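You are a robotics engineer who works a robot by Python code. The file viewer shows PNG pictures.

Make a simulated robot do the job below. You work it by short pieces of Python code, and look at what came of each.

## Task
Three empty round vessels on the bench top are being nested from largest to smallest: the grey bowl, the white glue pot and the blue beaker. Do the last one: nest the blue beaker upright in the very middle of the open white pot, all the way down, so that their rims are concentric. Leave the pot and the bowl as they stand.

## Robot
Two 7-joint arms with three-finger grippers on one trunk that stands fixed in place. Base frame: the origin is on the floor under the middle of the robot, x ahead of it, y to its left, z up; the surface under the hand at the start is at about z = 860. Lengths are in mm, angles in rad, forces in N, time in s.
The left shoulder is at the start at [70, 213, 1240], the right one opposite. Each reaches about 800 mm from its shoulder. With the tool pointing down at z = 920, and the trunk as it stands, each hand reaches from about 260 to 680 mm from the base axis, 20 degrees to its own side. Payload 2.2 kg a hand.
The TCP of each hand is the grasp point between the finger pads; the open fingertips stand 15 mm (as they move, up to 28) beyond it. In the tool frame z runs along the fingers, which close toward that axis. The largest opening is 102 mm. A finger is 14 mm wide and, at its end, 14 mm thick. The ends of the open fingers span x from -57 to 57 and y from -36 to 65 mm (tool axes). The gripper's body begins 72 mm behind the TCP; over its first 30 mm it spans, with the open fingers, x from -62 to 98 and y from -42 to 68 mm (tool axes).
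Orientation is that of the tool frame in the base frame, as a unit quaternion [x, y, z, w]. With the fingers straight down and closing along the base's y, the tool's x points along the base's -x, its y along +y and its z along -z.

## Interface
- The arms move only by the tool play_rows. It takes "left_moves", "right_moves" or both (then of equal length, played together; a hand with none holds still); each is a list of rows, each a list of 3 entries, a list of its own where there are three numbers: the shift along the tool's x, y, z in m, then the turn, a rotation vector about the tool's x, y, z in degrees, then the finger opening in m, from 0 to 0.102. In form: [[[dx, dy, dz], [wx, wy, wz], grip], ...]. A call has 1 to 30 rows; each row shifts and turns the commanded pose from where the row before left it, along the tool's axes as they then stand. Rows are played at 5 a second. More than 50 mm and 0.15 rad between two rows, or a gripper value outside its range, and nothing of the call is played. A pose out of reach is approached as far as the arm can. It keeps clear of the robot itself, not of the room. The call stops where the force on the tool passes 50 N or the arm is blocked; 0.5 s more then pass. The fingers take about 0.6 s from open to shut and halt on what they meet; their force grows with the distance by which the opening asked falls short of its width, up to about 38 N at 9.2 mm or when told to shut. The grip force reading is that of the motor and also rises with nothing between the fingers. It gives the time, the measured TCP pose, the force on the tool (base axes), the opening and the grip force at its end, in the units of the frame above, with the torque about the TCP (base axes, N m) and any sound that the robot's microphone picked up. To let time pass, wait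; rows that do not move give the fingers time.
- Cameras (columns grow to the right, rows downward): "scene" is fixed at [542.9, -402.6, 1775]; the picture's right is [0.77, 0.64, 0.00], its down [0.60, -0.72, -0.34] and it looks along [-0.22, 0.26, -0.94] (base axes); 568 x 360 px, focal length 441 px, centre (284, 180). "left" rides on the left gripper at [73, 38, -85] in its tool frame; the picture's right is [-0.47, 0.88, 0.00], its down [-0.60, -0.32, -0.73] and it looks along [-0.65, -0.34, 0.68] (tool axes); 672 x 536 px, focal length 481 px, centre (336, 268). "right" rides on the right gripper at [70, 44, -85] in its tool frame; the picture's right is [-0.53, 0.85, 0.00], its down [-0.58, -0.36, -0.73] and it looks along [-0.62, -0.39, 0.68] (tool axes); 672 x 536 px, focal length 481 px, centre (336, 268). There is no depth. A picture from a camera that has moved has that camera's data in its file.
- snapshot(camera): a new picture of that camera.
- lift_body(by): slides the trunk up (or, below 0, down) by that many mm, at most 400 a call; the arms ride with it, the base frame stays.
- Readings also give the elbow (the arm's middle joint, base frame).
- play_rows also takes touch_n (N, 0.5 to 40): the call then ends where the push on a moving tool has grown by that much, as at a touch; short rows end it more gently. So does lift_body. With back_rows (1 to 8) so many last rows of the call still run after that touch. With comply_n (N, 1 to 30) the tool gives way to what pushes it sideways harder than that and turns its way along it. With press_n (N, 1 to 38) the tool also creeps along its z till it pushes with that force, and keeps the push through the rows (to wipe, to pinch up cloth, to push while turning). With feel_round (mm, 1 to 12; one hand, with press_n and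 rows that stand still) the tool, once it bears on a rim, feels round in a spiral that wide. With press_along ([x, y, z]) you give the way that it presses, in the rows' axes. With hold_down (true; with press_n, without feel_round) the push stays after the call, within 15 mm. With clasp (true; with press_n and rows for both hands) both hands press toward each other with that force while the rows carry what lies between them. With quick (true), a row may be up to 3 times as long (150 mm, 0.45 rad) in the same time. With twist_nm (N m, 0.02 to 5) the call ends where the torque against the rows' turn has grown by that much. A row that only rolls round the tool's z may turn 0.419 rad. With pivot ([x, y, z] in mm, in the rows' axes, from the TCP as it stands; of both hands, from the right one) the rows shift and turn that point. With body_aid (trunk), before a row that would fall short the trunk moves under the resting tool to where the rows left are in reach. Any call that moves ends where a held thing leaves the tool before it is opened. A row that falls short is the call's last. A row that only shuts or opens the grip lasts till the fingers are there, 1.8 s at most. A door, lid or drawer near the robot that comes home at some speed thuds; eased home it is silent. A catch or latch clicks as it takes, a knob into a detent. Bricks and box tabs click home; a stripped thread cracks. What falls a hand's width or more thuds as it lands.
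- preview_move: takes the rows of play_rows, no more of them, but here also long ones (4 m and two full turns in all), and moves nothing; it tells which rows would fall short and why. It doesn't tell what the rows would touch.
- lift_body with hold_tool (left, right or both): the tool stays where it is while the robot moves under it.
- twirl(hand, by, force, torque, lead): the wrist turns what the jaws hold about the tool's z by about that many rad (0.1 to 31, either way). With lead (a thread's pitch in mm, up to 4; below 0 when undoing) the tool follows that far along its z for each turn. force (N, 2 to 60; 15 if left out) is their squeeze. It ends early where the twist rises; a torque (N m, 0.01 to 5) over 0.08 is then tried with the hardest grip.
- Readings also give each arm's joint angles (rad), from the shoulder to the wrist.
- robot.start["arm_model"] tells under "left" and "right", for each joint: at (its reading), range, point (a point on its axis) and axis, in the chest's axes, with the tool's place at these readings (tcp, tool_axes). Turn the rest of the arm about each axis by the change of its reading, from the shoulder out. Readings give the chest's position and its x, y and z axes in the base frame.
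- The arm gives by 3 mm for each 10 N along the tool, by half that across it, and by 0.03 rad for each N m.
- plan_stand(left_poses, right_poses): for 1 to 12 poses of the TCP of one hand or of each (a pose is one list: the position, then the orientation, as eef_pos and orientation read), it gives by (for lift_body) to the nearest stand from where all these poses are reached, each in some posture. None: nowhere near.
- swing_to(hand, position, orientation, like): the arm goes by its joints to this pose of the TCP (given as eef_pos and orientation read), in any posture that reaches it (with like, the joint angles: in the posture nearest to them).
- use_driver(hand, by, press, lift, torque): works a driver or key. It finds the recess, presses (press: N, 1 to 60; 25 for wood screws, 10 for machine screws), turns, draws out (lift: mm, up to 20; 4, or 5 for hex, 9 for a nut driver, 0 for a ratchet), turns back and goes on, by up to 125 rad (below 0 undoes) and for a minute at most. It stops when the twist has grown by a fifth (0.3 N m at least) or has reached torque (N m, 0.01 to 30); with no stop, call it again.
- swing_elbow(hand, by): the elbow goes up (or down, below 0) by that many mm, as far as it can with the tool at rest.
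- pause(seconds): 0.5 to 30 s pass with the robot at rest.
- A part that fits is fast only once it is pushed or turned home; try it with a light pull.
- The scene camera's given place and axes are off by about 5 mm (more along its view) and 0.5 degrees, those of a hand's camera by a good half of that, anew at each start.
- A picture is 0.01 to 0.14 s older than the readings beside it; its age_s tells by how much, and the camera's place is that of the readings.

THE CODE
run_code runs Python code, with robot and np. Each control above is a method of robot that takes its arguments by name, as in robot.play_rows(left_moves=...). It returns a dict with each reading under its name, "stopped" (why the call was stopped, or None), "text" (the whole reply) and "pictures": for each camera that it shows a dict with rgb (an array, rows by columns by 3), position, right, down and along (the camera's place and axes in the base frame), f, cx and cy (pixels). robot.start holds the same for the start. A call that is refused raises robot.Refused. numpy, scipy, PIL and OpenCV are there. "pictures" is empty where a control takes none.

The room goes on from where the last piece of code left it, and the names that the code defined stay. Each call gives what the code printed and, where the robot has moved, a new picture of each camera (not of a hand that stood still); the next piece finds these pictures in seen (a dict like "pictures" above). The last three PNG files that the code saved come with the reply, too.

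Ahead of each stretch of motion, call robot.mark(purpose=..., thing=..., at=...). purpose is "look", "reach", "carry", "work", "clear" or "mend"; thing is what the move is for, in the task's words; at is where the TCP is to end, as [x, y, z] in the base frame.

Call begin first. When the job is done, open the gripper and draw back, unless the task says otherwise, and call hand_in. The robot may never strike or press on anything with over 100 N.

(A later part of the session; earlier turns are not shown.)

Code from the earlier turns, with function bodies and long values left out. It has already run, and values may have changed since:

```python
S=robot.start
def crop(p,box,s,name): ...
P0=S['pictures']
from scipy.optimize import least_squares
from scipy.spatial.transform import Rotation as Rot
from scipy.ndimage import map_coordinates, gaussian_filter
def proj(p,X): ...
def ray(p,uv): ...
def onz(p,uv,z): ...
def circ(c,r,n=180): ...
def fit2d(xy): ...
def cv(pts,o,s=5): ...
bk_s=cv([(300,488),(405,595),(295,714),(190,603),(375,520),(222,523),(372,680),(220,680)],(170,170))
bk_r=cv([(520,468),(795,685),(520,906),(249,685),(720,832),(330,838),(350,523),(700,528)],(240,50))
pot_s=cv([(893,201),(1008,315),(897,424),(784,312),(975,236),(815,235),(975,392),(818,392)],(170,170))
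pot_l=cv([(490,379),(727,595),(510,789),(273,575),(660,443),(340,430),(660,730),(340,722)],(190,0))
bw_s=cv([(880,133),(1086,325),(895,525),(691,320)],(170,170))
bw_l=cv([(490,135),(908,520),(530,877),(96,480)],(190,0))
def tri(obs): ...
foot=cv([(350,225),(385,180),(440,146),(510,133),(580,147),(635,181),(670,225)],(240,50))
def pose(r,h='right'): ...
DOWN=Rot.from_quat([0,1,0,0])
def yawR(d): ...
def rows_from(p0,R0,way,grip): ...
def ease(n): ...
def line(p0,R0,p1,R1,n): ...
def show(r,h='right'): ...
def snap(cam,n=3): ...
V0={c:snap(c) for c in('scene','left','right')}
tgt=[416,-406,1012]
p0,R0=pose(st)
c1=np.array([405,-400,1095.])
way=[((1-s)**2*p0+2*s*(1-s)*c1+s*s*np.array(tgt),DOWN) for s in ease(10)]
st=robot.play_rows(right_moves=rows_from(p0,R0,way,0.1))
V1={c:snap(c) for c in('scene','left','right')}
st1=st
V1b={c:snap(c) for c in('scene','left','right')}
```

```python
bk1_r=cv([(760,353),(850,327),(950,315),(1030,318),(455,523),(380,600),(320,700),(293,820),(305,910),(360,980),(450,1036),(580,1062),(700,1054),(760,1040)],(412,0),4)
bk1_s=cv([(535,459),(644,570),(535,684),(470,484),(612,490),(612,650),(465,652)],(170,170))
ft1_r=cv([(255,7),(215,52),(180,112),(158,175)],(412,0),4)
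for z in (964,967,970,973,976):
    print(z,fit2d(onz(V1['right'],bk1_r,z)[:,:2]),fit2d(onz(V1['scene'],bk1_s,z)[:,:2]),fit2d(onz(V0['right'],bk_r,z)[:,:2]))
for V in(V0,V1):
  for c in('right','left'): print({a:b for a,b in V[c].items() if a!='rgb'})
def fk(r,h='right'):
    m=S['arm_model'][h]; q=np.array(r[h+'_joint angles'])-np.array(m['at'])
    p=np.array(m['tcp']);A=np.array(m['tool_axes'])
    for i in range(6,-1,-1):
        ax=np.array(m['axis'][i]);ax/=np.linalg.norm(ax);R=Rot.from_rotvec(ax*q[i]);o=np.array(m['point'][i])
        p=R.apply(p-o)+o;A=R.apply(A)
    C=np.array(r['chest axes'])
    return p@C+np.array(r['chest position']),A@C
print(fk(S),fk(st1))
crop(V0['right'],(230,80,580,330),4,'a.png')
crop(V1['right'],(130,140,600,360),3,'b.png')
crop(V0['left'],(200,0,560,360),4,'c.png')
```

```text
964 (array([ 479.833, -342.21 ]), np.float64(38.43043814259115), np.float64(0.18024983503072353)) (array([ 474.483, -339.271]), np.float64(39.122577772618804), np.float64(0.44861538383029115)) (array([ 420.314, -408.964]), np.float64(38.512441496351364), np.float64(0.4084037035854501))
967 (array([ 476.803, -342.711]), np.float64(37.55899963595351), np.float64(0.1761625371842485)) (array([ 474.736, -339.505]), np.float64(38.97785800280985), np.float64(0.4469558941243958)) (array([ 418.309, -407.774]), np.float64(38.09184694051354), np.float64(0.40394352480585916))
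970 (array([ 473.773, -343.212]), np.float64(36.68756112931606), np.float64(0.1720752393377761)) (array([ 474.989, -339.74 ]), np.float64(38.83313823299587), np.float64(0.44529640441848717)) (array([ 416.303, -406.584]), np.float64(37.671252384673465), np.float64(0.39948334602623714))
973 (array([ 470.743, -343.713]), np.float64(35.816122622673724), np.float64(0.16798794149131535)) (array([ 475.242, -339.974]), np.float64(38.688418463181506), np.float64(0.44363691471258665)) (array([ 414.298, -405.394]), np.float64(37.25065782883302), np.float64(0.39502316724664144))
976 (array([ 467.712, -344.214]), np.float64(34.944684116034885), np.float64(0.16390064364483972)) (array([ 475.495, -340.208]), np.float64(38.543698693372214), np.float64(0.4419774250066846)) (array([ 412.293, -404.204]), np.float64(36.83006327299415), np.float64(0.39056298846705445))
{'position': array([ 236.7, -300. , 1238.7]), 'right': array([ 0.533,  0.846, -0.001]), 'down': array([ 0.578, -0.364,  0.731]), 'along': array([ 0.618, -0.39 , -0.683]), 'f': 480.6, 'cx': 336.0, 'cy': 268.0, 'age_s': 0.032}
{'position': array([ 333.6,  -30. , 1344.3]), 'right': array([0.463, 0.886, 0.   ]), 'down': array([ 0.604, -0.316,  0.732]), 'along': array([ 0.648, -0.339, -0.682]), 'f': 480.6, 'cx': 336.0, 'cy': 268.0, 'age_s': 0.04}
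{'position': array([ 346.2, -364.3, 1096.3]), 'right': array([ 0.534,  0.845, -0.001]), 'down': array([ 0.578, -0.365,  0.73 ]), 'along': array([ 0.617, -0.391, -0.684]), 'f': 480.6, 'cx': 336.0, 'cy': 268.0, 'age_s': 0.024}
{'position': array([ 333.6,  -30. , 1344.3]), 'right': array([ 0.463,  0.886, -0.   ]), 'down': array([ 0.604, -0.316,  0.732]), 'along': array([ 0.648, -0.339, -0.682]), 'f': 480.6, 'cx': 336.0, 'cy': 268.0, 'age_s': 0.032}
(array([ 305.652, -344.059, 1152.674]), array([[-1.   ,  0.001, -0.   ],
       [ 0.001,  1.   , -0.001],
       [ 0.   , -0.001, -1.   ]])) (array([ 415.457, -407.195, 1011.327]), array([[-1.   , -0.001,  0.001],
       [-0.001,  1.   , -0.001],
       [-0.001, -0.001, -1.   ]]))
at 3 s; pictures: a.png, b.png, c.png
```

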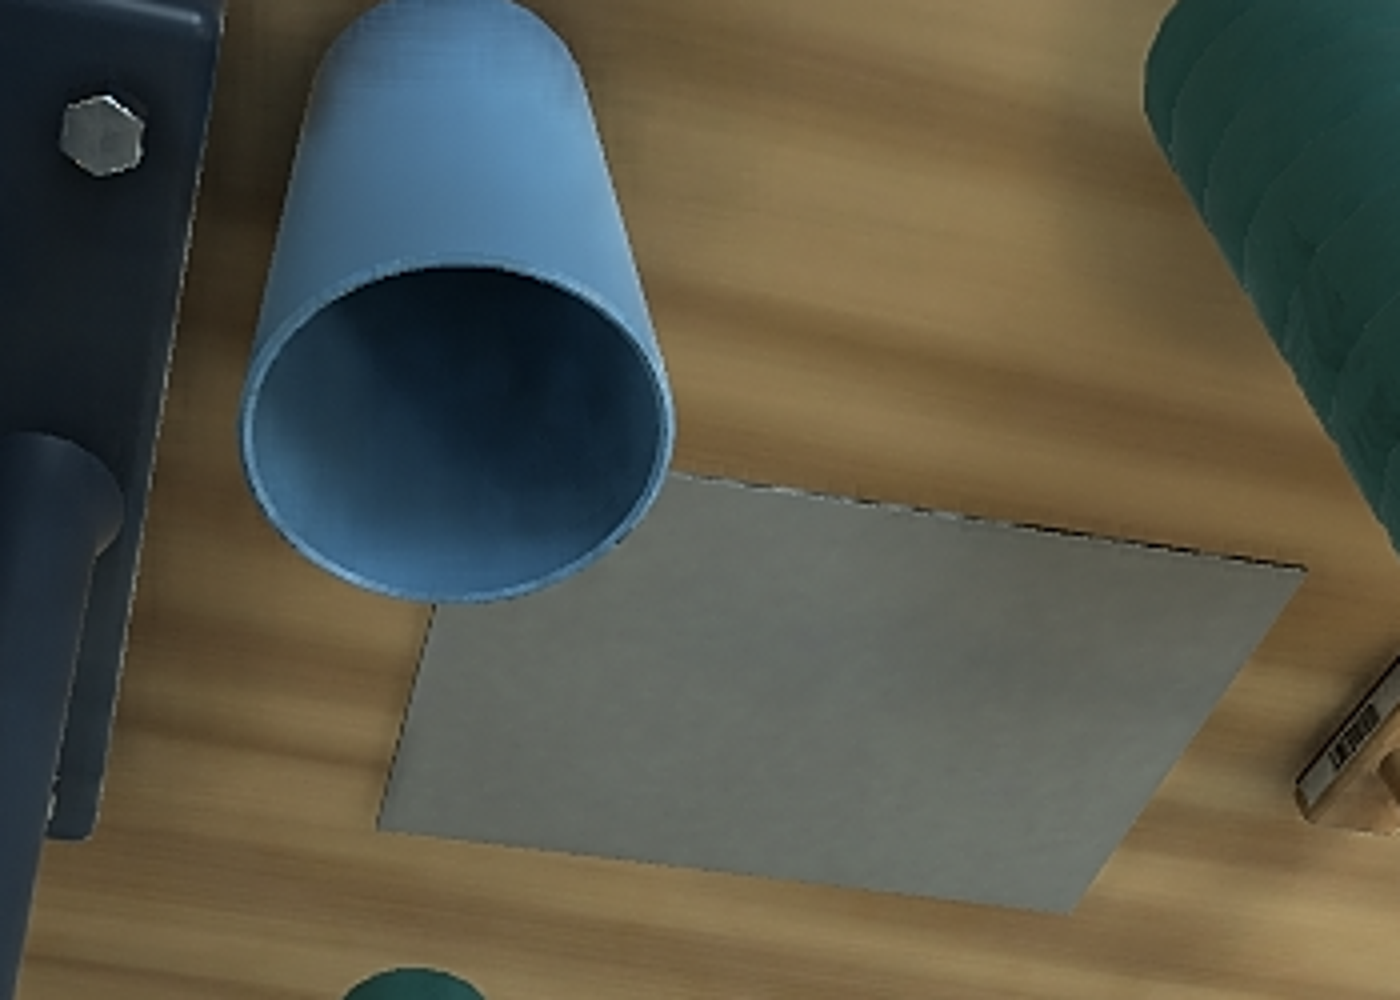

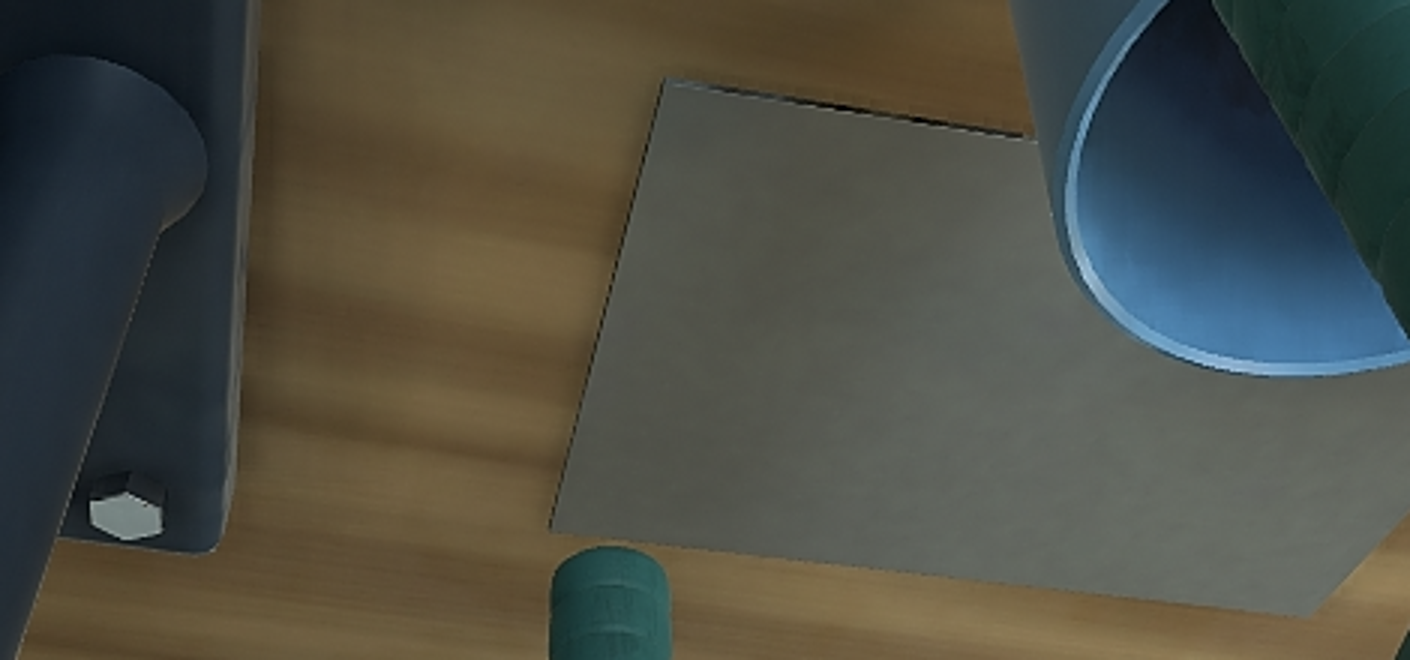

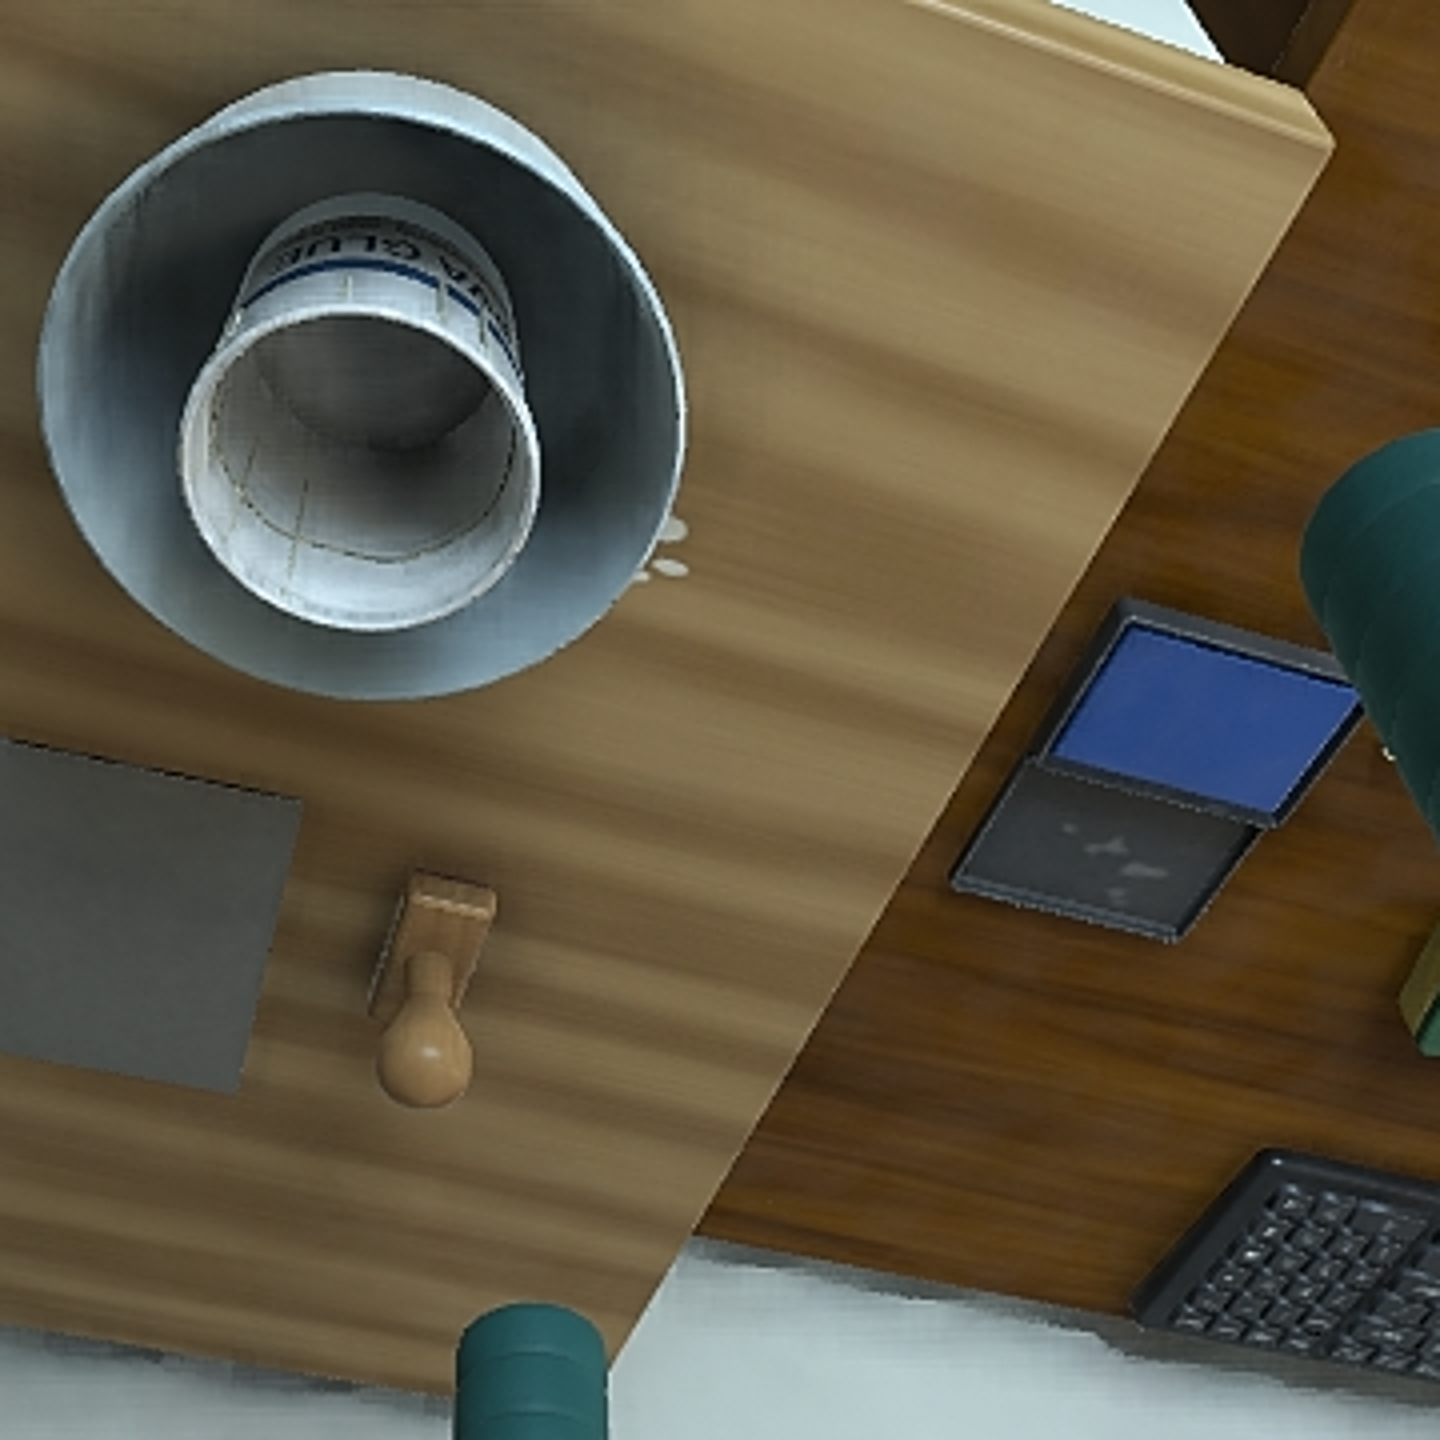

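```python
def best(r):
    p,R=pose(r); return 0.3*p+0.7*fk(r)[0]
tgt=np.array([476,-342.5,1002.])
robot.mark(purpose='reach',thing='blue beaker',at=list(map(float,tgt)))
cmd=np.array([415.8,-407.4,1011.3])
st=robot.play_rows(right_moves=rows_from(cmd,DOWN,line(cmd,DOWN,tgt,DOWN,6),0.1)); cmd=tgt
show(st); print(fk(st))
V2={c:snap(c) for c in('scene','left','right')}; st2=st
print(V2['right']['position'])
crop(V2['right'],(150,0,520,340),3,'a.png')
```

```text
{'stopped': None, 'clock': 4.4, 'left_eef_pos': [408.5, -67.6, 1262.6], 'left_orientation': [-0.001, 1.0, 0.0, 0.001], 'right_eef_pos': [477.1, -342.8, 1002.9], 'right_orientation': [0.0, 1.0, 0.0, -0.001], 'right_ft_force': [0.6, 0.3, 0.4], 'right_torque': [-0.01, 0.0, -0.02], 'right_gripper_width': 99.8, 'right_grip_force': 0.0, 'right_joint angles': [0.979, 1.012, -0.836, 1.695, -1.85, 1.815, -2.606], 'right_elbow': [228.7, -459.6, 1154.5], "right joints allow a turn about the tool's z of": [5.585, -0.349], 'chest position': [-0.3, 1.0, 1239.5]}
(array([ 475.903, -341.66 , 1001.903]), array([[-1.   , -0.   ,  0.002],
       [-0.   ,  1.   , -0.   ],
       [-0.002, -0.   , -1.   ]]))
[ 406.4 -297.7 1088.3]
at 4 s; pictures: scene, right, a.png
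```

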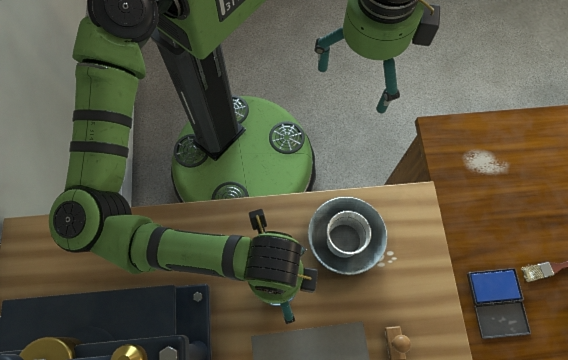

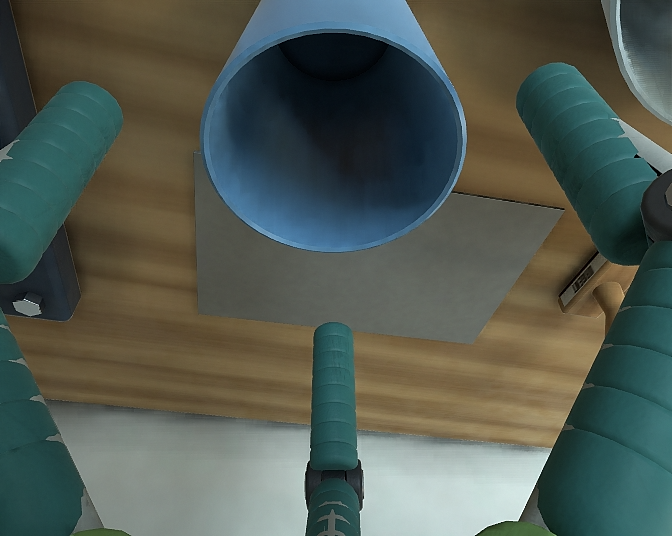

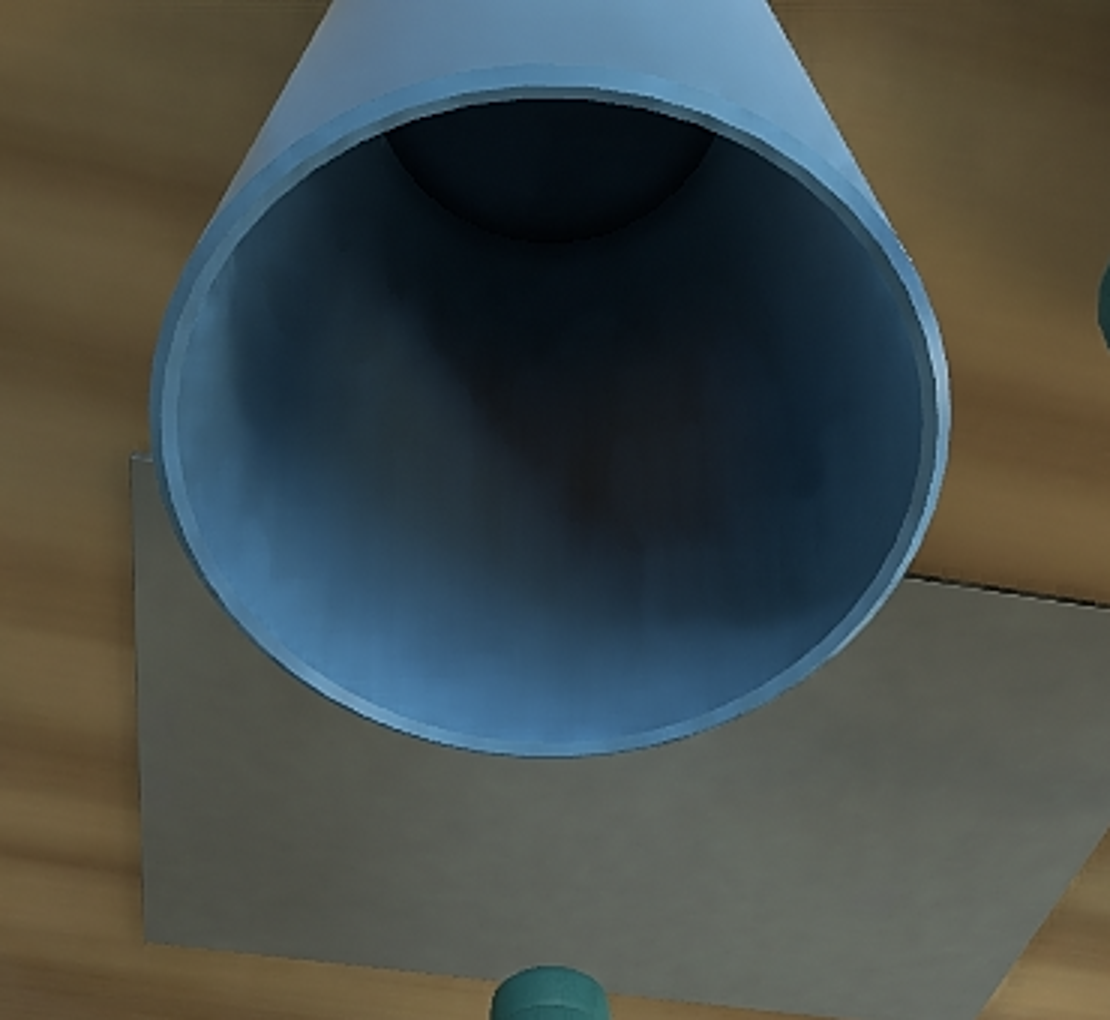

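```python
def edges(p,c,r,sign=0,w=2.0,n=90,keep=None,chan=None,minstr=4,ax=None):
    a=np.linspace(0,2*np.pi,n,endpoint=False)
    X=circ(c,r,n); uv=proj(p,X); t=np.roll(uv,-1,0)-np.roll(uv,1,0); t/=np.linalg.norm(t,axis=1)[:,None]
    nr=np.c_[t[:,1],-t[:,0]]; cc=proj(p,np.array(c,float))[0]
    nr*=np.sign(((uv-cc)*nr).sum(1))[:,None]
    im=p['rgb'].astype(float); g=im.mean(2) if chan is None else im@np.array(chan,float)
    g=gaussian_filter(g,0.6); s=np.arange(-w,w+.01,.1); out=[]
    for i in range(n):
        q=uv[i]+s[:,None]*nr[i]
        if q.min()<2 or q[:,0].max()>g.shape[1]-2 or q[:,1].max()>g.shape[0]-2: continue
        if keep is not None and not keep(uv[i]): continue
        pr=np.mean([map_coordinates(g,[q[:,1]+k*t[i,1]-.5,q[:,0]+k*t[i,0]-.5],order=3,prefilter=False) for k in(-1,0,1)],0)
        d=np.gradient(pr,s); d=d*sign if sign else np.abs(d); j=d.argmax()
        if 0<j<len(s)-1 and d[j]>minstr: out.append(q[j])
    return np.array(out)
def refine(p,pts,z,it=3,**k):
    c,r,_=fit2d(onz(p,pts,z)[:,:2])
    for _ in range(it):
        e=edges(p,[*c,z],r,**k)
        for _ in range(3):
            xy=onz(p,e,z)[:,:2]; c,r,sd=fit2d(xy); e=e[np.abs(np.linalg.norm(xy-c,axis=1)-r)<2.3*sd+1e-6]
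    print('fit',c,round(r,2),round(sd,3),len(e)); return e
BL=(-1,0,1)
bk2_r=cv([(550,64),(951,400),(550,759),(149,410),(880,615),(235,622),(860,190),(240,190)],(150,0),3)
E={}
E['R2','bk1']=refine(V2['right'],bk2_r,967,sign=-1,chan=BL,keep=lambda u:u[1]>95,w=3)
E['R1','bk1']=refine(V1['right'],bk1_r,967,sign=-1,chan=BL,keep=lambda u:u[1]>215 and u[0]<600,w=3,it=1,n=150)
E['R0','bk0']=refine(V0['right'],bk_r,967,sign=-1,chan=BL,keep=lambda u:u[1]>178)
E['S','bk0']=refine(V0['scene'],bk_s,967,sign=-1,chan=BL,keep=lambda u:u[0]>211)
E['S','bk1']=refine(V1['scene'],bk1_s,967,sign=-1,chan=BL,keep=lambda u:u[0]>261)
E['S','pot']=refine(V0['scene'],pot_s,943,sign=-1,w=1.5)
E['L','pot']=refine(V0['left'],pot_l,943,sign=-1,w=1.5)
E['S','bw']=refine(V0['scene'],bw_s,925,sign=-1,chan=BL,w=1.5)
E['L','bw']=refine(V0['left'],bw_l,925,sign=-1,chan=BL,w=1.5,keep=lambda u:u[1]>55)
PT={'A':{'R1':(351.7,166),'R2':(194,152),'S':(251.4,336)},
'B':{'R0':(556.5,222.25),'R2':(564,210),'L':(275.75,200),'S':(363,321.4)},
'C':{'R0':(497.5,308.5),'R1':(568,344.7),'R2':(473.5,343.5),'L':(259.5,273.5)},
'D':{'R0':(324.75,287.25),'R1':(313.7,317),'R2':(198.3,314)},
'b1':{'R0':(255.5,114.7),'S':(197.6,296.8)},
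'b2':{'R1':(172,312),'R2':(27,308)},
'drop':{'L':(367.75,142),'S':(394,258.4)},
'tc':{'L':(533.5,36.5),'S':(433.5,182)}}
CR0=np.array([70,44,-85.]); 
def camM(p): return np.array([p['right'],p['down'],p['along']])
def fkR(r):
    return Rot.from_matrix(fk(r)[1].T)
MR0=np.mean([fkR(s_).inv().apply(camM(V['right'])) for s_,V in((S,V0),(st1,V1),(st2,V2))],0)
print(MR0,[fkR(s_).inv().apply(V['right']['position']-fk(s_)[0]) for s_,V in((S,V0),(st1,V1),(st2,V2))])
RV={'R0':(S,V0['right']),'R1':(st1,V1['right']),'R2':(st2,V2['right'])}
def mk(p,pos,M):
    q=dict(p);q['position']=pos;q['right'],q['down'],q['along']=M;return q
def toolpose(r):
    return best(r),Rot.concatenate([fkR(r),pose(r)[1]]).mean()
def rcam(tp,p,e,d=np.zeros(6)):
    t,R=tp; R=Rot.from_rotvec(d[3:])*R
    return mk(p,t+d[:3]+R.apply(CR0+e[:3]),(R*Rot.from_rotvec(e[3:])).apply(MR0))
def fcam(p,e): return mk(p,p['position']+e[:3],Rot.from_rotvec(e[3:]).apply(camM(p)))
def solve(par,res):
    keys=list(par);sz=[len(par[k]) for k in keys];ix=np.cumsum([0]+sz)
    un=lambda x:{k:x[ix[i]:ix[i+1]] for i,k in enumerate(keys)}
    s=least_squares(lambda x:res(un(x)),np.concatenate([np.array(par[k],float) for k in keys]),loss='soft_l1',f_scale=2,x_scale='jac')
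    sd=np.sqrt(np.diag(np.linalg.pinv(s.jac.T@s.jac)))
    return un(s.x),un(sd),s
def cres(p,e,c,z,r,sig=0.5):
    X=onz(p,e,z); d=np.linalg.norm(X-p['position'],axis=1)
    return (np.linalg.norm(X[:,:2]-c,axis=1)-r)/d*p['f']/sig*np.sqrt(8/len(e))
TP={k:toolpose(v[0]) for k,v in RV.items()}
def cams(x):
    C={k:rcam(TP[k],RV[k][1],x['eR'],x['d'+k]) for k in RV}; C['S']=fcam(V0['scene'],x['eS']);C['L']=fcam(V0['left'],x['eL']);return C
def res(x):
    C=cams(x);o=[x['eR']/np.r_[[2]*3,[.004]*3],x['eL']/np.r_[[2.2]*3,[.004]*3],x['eS']/np.r_[4,4,8,[.007]*3]]
    o+=[x['d'+k]/np.r_[[.5]*3,[.001]*3] for k in RV]
    for n,ob in PT.items():
        for k,uv in ob.items(): o.append((proj(C[k],x[n])[0]-uv)/0.6)
    o.append(np.array([x[n][2]-x['A'][2] for n in 'BCD'])/0.3)
    for (k,n),e in E.items():
        zr=x['bk'] if n[:2]=='bk' else x[n][2:]
        r=zr[1]+(x['bS'][0] if k=='S' else 0)
        o.append(cres(C[k],e,x[n][:2],zr[0],r))
    o.append(x['bS']/0.7)
    return np.concatenate(o)
par={'eR':np.zeros(6),'eL':np.zeros(6),'eS':np.zeros(6),'bk':[967,38],'bk0':[417,-407],'bk1':[476,-342],'pot':[517,-175,943,42],'bw':[517,-175,925,76],'bS':[0]}
for k in RV: par['d'+k]=np.zeros(6)
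C=cams(par)
for n,ob in PT.items(): par[n]=tri([(C[k],uv) for k,uv in ob.items()])[0]
X,SD,s=solve(par,res)
print(s.cost,len(s.fun))
for k in X: print(k,X[k],SD[k])
C=cams(X)
fl_s=cv([(876,274),(951,345),(803,320),(930,293),(825,287),(940,388)],(170,170))
fl_l=cv([(258,370),(285,412),(330,441),(390,452),(440,441),(475,410),(490,388)],(200,0),4)
pf_l=cv([(255,255),(300,212),(370,193),(440,207),(490,255),(508,300)],(200,0),4)
bf_r=cv([(385,135),(420,187),(480,229),(550,243),(620,230),(680,188),(714,138)],(150,0),3)
for z in(856,860,864,868,872):
    print(z,'potfloor',fit2d(onz(C['S'],fl_s,z)[:,:2])[:2],fit2d(onz(C['L'],fl_l,z)[:,:2])[:2],'potfoot',fit2d(onz(C['L'],pf_l,z)[:,:2])[:2])
    print('   bkfoot',fit2d(onz(C['R0'],foot,z)[:,:2])[:2],'bkfloor',fit2d(onz(C['R2'],bf_r,z)[:,:2])[:2])
```

```text
fit [ 475.671 -342.82 ] 38.98 0.074 58
fit [ 475.805 -342.59 ] 38.64 0.078 31
fit [ 417.846 -407.787] 38.46 0.09 50
fit [ 416.111 -402.421] 38.63 0.409 75
fit [ 474.447 -339.616] 38.45 0.296 69
fit [ 515.872 -174.646] 42.59 0.185 89
fit [ 518.039 -173.998] 41.23 0.164 73
fit [ 515.655 -175.687] 77.74 0.376 89
fit [ 517.578 -174.047] 75.89 0.185 66
[[-0.534  0.846  0.001]
 [-0.577 -0.364 -0.731]
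 [-0.618 -0.39   0.683]] [array([ 68.979,  43.963, -86.053]), array([ 69.308,  42.873, -84.943]), array([ 69.644,  43.933, -86.296])]
12.675187587622622 684
eR [-2.094 -0.149  1.435 -0.004  0.    -0.002] [1.926 1.651 1.89  0.003 0.002 0.003]
eL [-2.952 -0.027  1.858  0.     0.001  0.   ] [2.125 1.867 2.026 0.003 0.003 0.003]
eS [ 0.683  0.694 -1.045 -0.004 -0.001 -0.002] [3.171 3.011 3.702 0.004 0.004 0.004]
bk [967.313  37.999] [2.112 0.217]
bk0 [ 417.182 -404.627] [2.042 1.81 ]
bk1 [ 475.927 -341.617] [2.006 1.702]
pot [ 517.508 -176.132  938.316   41.914] [2.152 1.727 2.599 0.3  ]
bw [ 517.501 -176.629  918.581   77.403] [2.194 1.756 2.669 0.478]
bS [0.581] [0.27]
dR0 [0.12  0.357 0.005 0.    0.    0.   ] [0.462 0.478 0.458 0.001 0.001 0.001]
dR1 [ 0.079  0.062 -0.16  -0.    -0.    -0.   ] [0.427 0.401 0.417 0.001 0.001 0.001]
dR2 [-0.082 -0.447  0.07   0.     0.    -0.   ] [0.426 0.421 0.412 0.001 0.001 0.001]
A [ 492.368 -442.847  858.964] [2.132 2.01  2.559]
B [ 643.326 -281.134  858.926] [2.544 1.852 2.567]
C [ 750.489 -379.077  858.974] [3.068 2.096 2.575]
D [ 599.818 -542.602  859.023] [2.545 2.466 2.569]
b1 [ 366.952 -453.611  892.855] [2.217 2.127 2.998]
b2 [ 508.21  -595.77   892.269] [2.47  3.08  2.814]
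drop [ 619.948 -139.901  859.33 ] [2.781 1.954 3.592]
tc [590.179  54.49  854.989] [3.135 2.475 4.813]
856 potfloor (array([ 517.432, -171.307]), np.float64(31.954022191262492)) (array([ 522.156, -180.748]), np.float64(33.3417775117191)) potfoot (array([ 520.384, -178.847]), np.float64(35.66216564522099))
   bkfoot (array([ 417.866, -405.555]), np.float64(30.5842889541755)) bkfloor (array([ 477.303, -342.771]), np.float64(27.7421254739125))
860 potfloor (array([ 517.546, -172.312]), np.float64(31.814782207716647)) (array([ 520.593, -179.518]), np.float64(33.06968720655762)) potfoot (array([ 518.836, -177.633]), np.float64(35.371139483511385))
   bkfoot (array([ 415.974, -404.441]), np.float64(30.26274072993146)) bkfloor (array([ 476.105, -342.002]), np.float64(27.25959883592196))
864 potfloor (array([ 517.66 , -173.317]), np.float64(31.675542224152714)) (array([ 519.03 , -178.288]), np.float64(32.79759690138624)) potfoot (array([ 517.288, -176.418]), np.float64(35.080113321812554))
   bkfoot (array([ 414.083, -403.327]), np.float64(29.941192505691994)) bkfloor (array([ 474.907, -341.234]), np.float64(26.777072197949792))
868 potfloor (array([ 517.774, -174.322]), np.float64(31.536302240608528)) (array([ 517.467, -177.058]), np.float64(32.525506596212)) potfoot (array([ 515.739, -175.204]), np.float64(34.789087160111734))
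   bkfoot (array([ 412.191, -402.212]), np.float64(29.619644281448906)) bkfloor (array([ 473.71 , -340.465]), np.float64(26.294545559968782))
872 potfloor (array([ 517.888, -175.327]), np.float64(31.397062257060597)) (array([ 515.904, -175.828]), np.float64(32.25341629102533)) potfoot (array([ 514.191, -173.99 ]), np.float64(34.498060998416214))
   bkfoot (array([ 410.299, -401.098]), np.float64(29.298096057205047)) bkfloor (array([ 472.512, -339.697]), np.float64(25.812018922000984))
at 4 s; pictures: none, as the robot has not moved
```

```python
tgt=np.array([476,-341.7,962.])
robot.mark(purpose='reach',thing='blue beaker',at=list(map(float,tgt)))
cmd=best(st)
rows=rows_from(cmd,DOWN,line(cmd,DOWN,tgt,DOWN,5),[0.1,0.1,0.096,0.092,0.088])
Z=lambda g:[[0,0,0],[0,0,0],g]
rows+=[Z(0.082),Z(0.076),Z(0.070),Z(0.070)]
st=robot.play_rows(right_moves=rows); cmd=tgt
show(st); print(fk(st))
V3={c:snap(c) for c in('scene','left','right')}; st3=st
crop(V3['right'],(60,0,610,420),2,'a.png')
```

```text
{'stopped': None, 'clock': 6.8, 'left_eef_pos': [408.4, -67.7, 1262.6], 'left_orientation': [-0.001, 1.0, 0.0, 0.0], 'right_eef_pos': [475.1, -342.0, 962.5], 'right_orientation': [0.0, 1.0, 0.0, -0.001], 'right_ft_force': [0.0, -0.1, 0.2], 'right_mean force': [-0.14, -0.32, 0.43], 'right_torque': [0.0, -0.04, 0.03], 'right_gripper_width': 70.7, 'right_grip_force': 10.4, 'right_joint angles': [0.908, 1.009, -0.867, 1.676, -1.894, 1.719, -2.62], 'right_elbow': [220.4, -457.4, 1144.7], "right joints allow a turn about the tool's z of": [5.76, -0.349], 'chest position': [-0.4, 0.9, 1239.5]}
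(array([ 475.623, -341.857,  962.206]), array([[-1.   ,  0.   ,  0.001],
       [ 0.   ,  1.   , -0.   ],
       [-0.001, -0.   , -1.   ]]))
at 7 s; pictures: scene, right, a.png
```

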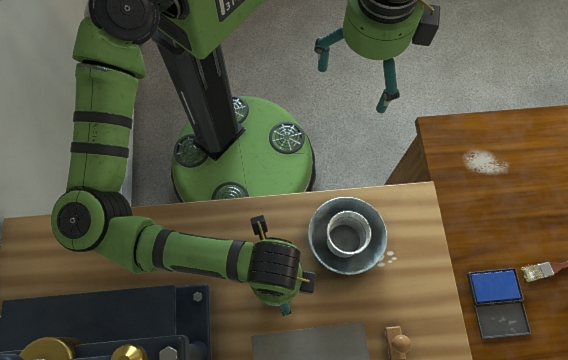

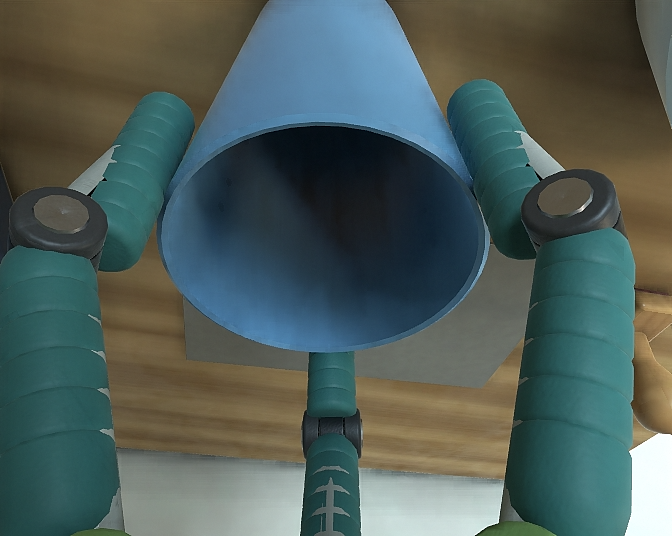

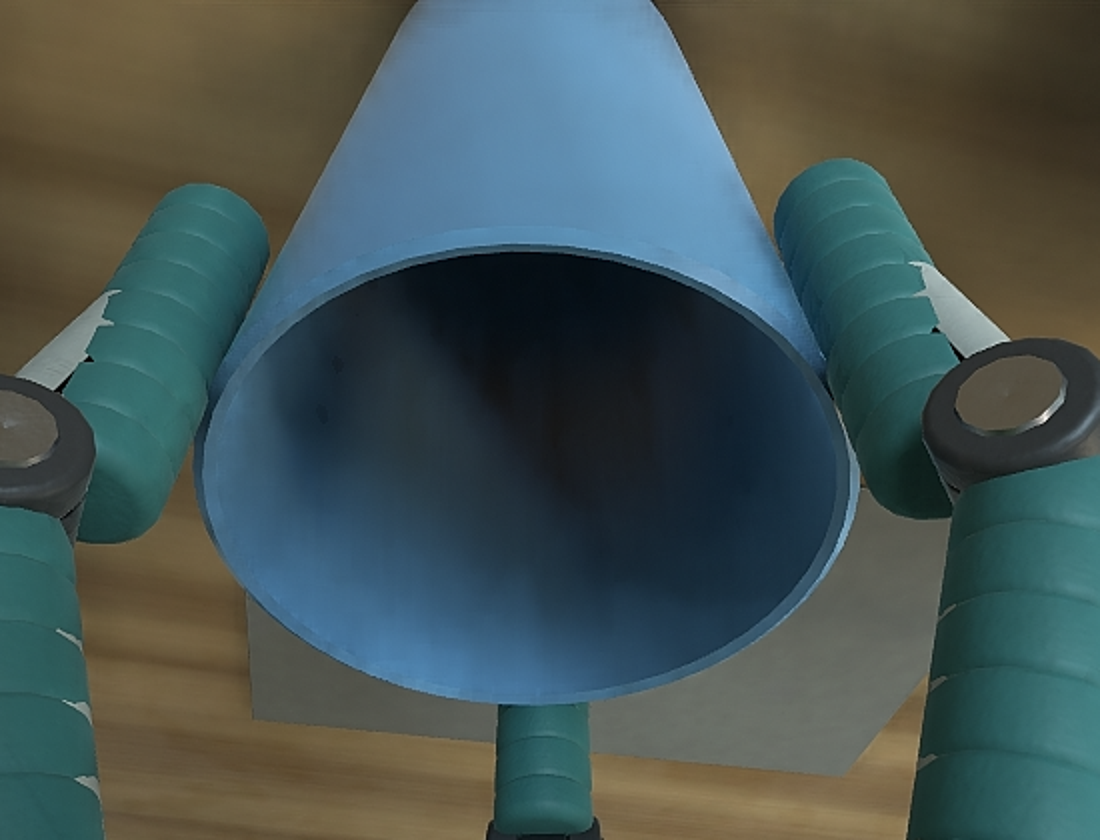

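```python
c3=rcam(toolpose(st3),V3['right'],X['eR'])
bk3_r=cv([(195,470),(215,555),(300,645),(400,688),(530,705),(660,686),(780,625),(845,540),(860,470)],(60,0),2)
e3=refine(c3,bk3_r,967.3,sign=-1,chan=BL,keep=lambda u:u[1]>215 and not 305<u[0]<360,w=3)
for z in(966,967,968): print(z,fit2d(onz(c3,e3,z)[:,:2]))
def rowedge(p,v,u0,u1,sign,chan=BL):
    g=gaussian_filter(p['rgb'].astype(float)@np.array(chan,float),0.7)
    us=np.arange(u0,u1,.1); pr=map_coordinates(g,[np.full(len(us),v-.5),us-.5],order=3,prefilter=False)
    return (us[(np.gradient(pr)*sign).argmax()],v)
def sides(p,vs=range(20,82,4)):
    return np.array([rowedge(p,v,205,290,1) for v in vs]),np.array([rowedge(p,v,370,445,-1) for v in vs])
def plane(p,pts):
    r=ray(p,pts);r/=np.linalg.norm(r,axis=1)[:,None];n=np.linalg.svd(r)[2][-1];return n*np.sign(n@p['right'])
sl,sr=sides(c3); print('side normals',plane(c3,sl),plane(c3,sr)); print(sl[[0,-1]],sr[[0,-1]])
# fingertip: intersect with the finger's plane (tool x=0 for the finger at +y)
ct=rcam((np.zeros(3),Rot.identity()),V3['right'],X['eR'])
for uv in[(474,103),(547,92)]:
    r=ray(ct,uv)[0];t=-ct['position'][0]/r[0];print(ct['position']+t*r)
crop(V3['left'],(0,0,420,260),3,'c.png')
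```

```text
fit [ 475.366 -343.695] 38.08 0.072 48
966 (array([ 476.485, -344.45 ]), np.float64(38.70719680827744), np.float64(0.07347806014364953))
967 (array([ 475.624, -343.87 ]), np.float64(38.22301233893437), np.float64(0.07255893040828905))
968 (array([ 474.764, -343.289]), np.float64(37.73882786959686), np.float64(0.07163980067293506))
side normals [0.915 0.396 0.073] [ 0.02   0.997 -0.076]
[[256.5  20. ]
 [224.7  80. ]] [[397.9  20. ]
 [426.6  80. ]]
[ 0.    41.775 27.204]
[ 0.    56.522 17.225]
at 7 s; pictures: c.png
```

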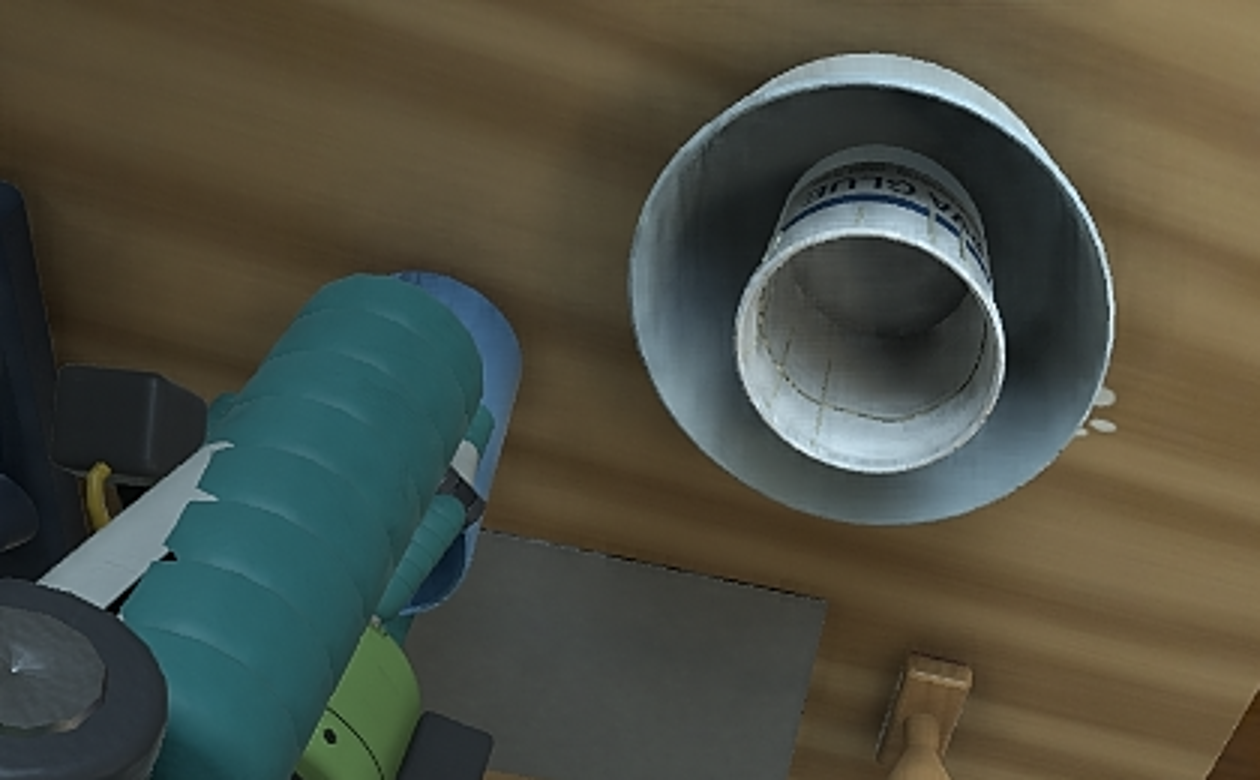

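```python
RV['R3']=(st3,V3['right']);TP['R3']=toolpose(st3);E['R3','bk3']=e3
PT['D']['R3']=(186.5,359.3);PT['C']['R3']=(485,388)
def res2(x): return np.r_[res(x),(x['bk3']-TP['R3'][0][:2]-x['dR3'][:2])/0.4]
par=dict(X);par['dR3']=np.zeros(6);par['bk3']=[475.5,-342]
X,SD,s=solve(par,res2)
for k in('eR','eL','bk','bk3','pot','bw','A'): print(k,X[k],SD[k])
cmd=best(st); YAW=-69
tgt=np.r_[X['pot'][:2],1060.]
B=[cmd,cmd+[0,0,115],np.array([497,-258,1088.]),tgt]
n=16;ss=ease(n)
way=[((1-s)**3*B[0]+3*s*(1-s)**2*B[1]+3*s*s*(1-s)*B[2]+s**3*B[3],yawR(YAW*max(0,(s-0.03)/0.97))) for s in ss]
ok=True
for q,_ in way:
    d=np.linalg.norm(q[:2]-tgt[:2]);zf=q[2]-104
    if (d<125 and zf<935) or (d<90 and zf<954): ok=False
rows=rows_from(cmd,DOWN,way,0.067)
print(ok,tgt,max(np.linalg.norm(r[1]) for r in rows))
assert ok and np.linalg.norm(tgt[:2]-[517.5,-175])<3
robot.mark(purpose='carry',thing='blue beaker',at=list(map(float,tgt)))
st=robot.play_rows(right_moves=rows); cmd=tgt
show(st); print(fk(st))
V4={c:snap(c) for c in('scene','left','right')}; st4=st
crop(V4['left'],(180,0,420,280),4,'a.png')
crop(V4['scene'],(270,150,440,310),6,'b.png')
```

```text
eR [-2.589  1.132  1.234 -0.006  0.001 -0.002] [0.608 0.565 1.852 0.002 0.002 0.003]
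eL [-2.701  0.528  1.749  0.001  0.001  0.001] [1.764 1.745 2.001 0.003 0.003 0.003]
bk [967.644  37.924] [1.988 0.194]
bk3 [ 475.603 -342.15 ] [0.589 0.583]
pot [ 517.516 -174.789  938.832   41.831] [1.094 1.041 2.409 0.276]
bw [ 517.501 -175.252  919.142   77.25 ] [1.12  1.055 2.467 0.433]
A [ 492.326 -440.674  859.736] [0.814 0.873 2.339]
True [ 517.516 -174.789 1060.   ] 6.634081024484549
{'stopped': None, 'clock': 10.6, 'left_eef_pos': [408.4, -67.8, 1262.6], 'left_orientation': [0.0, 1.0, 0.0, 0.0], 'right_eef_pos': [517.6, -174.2, 1059.7], 'right_orientation': [0.567, 0.824, 0.0, 0.0], 'right_ft_force': [0.8, -0.1, 0.2], 'right_torque': [0.0, 0.01, 0.01], 'right_gripper_width': 70.6, 'right_grip_force': 21.1, 'right_joint angles': [1.48, 0.649, -1.325, 1.576, -1.646, 1.759, -1.026], 'right_elbow': [327.5, -376.2, 1223.2], "right joints allow a turn about the tool's z of": [4.014, -1.92], 'chest position': [0.2, 0.5, 1239.0]}
(array([ 518.007, -174.037, 1059.814]), array([[-0.358,  0.934, -0.001],
       [ 0.934,  0.358,  0.003],
       [ 0.003,  0.   , -1.   ]]))
at 11 s; pictures: scene, right, a.png, b.png
```

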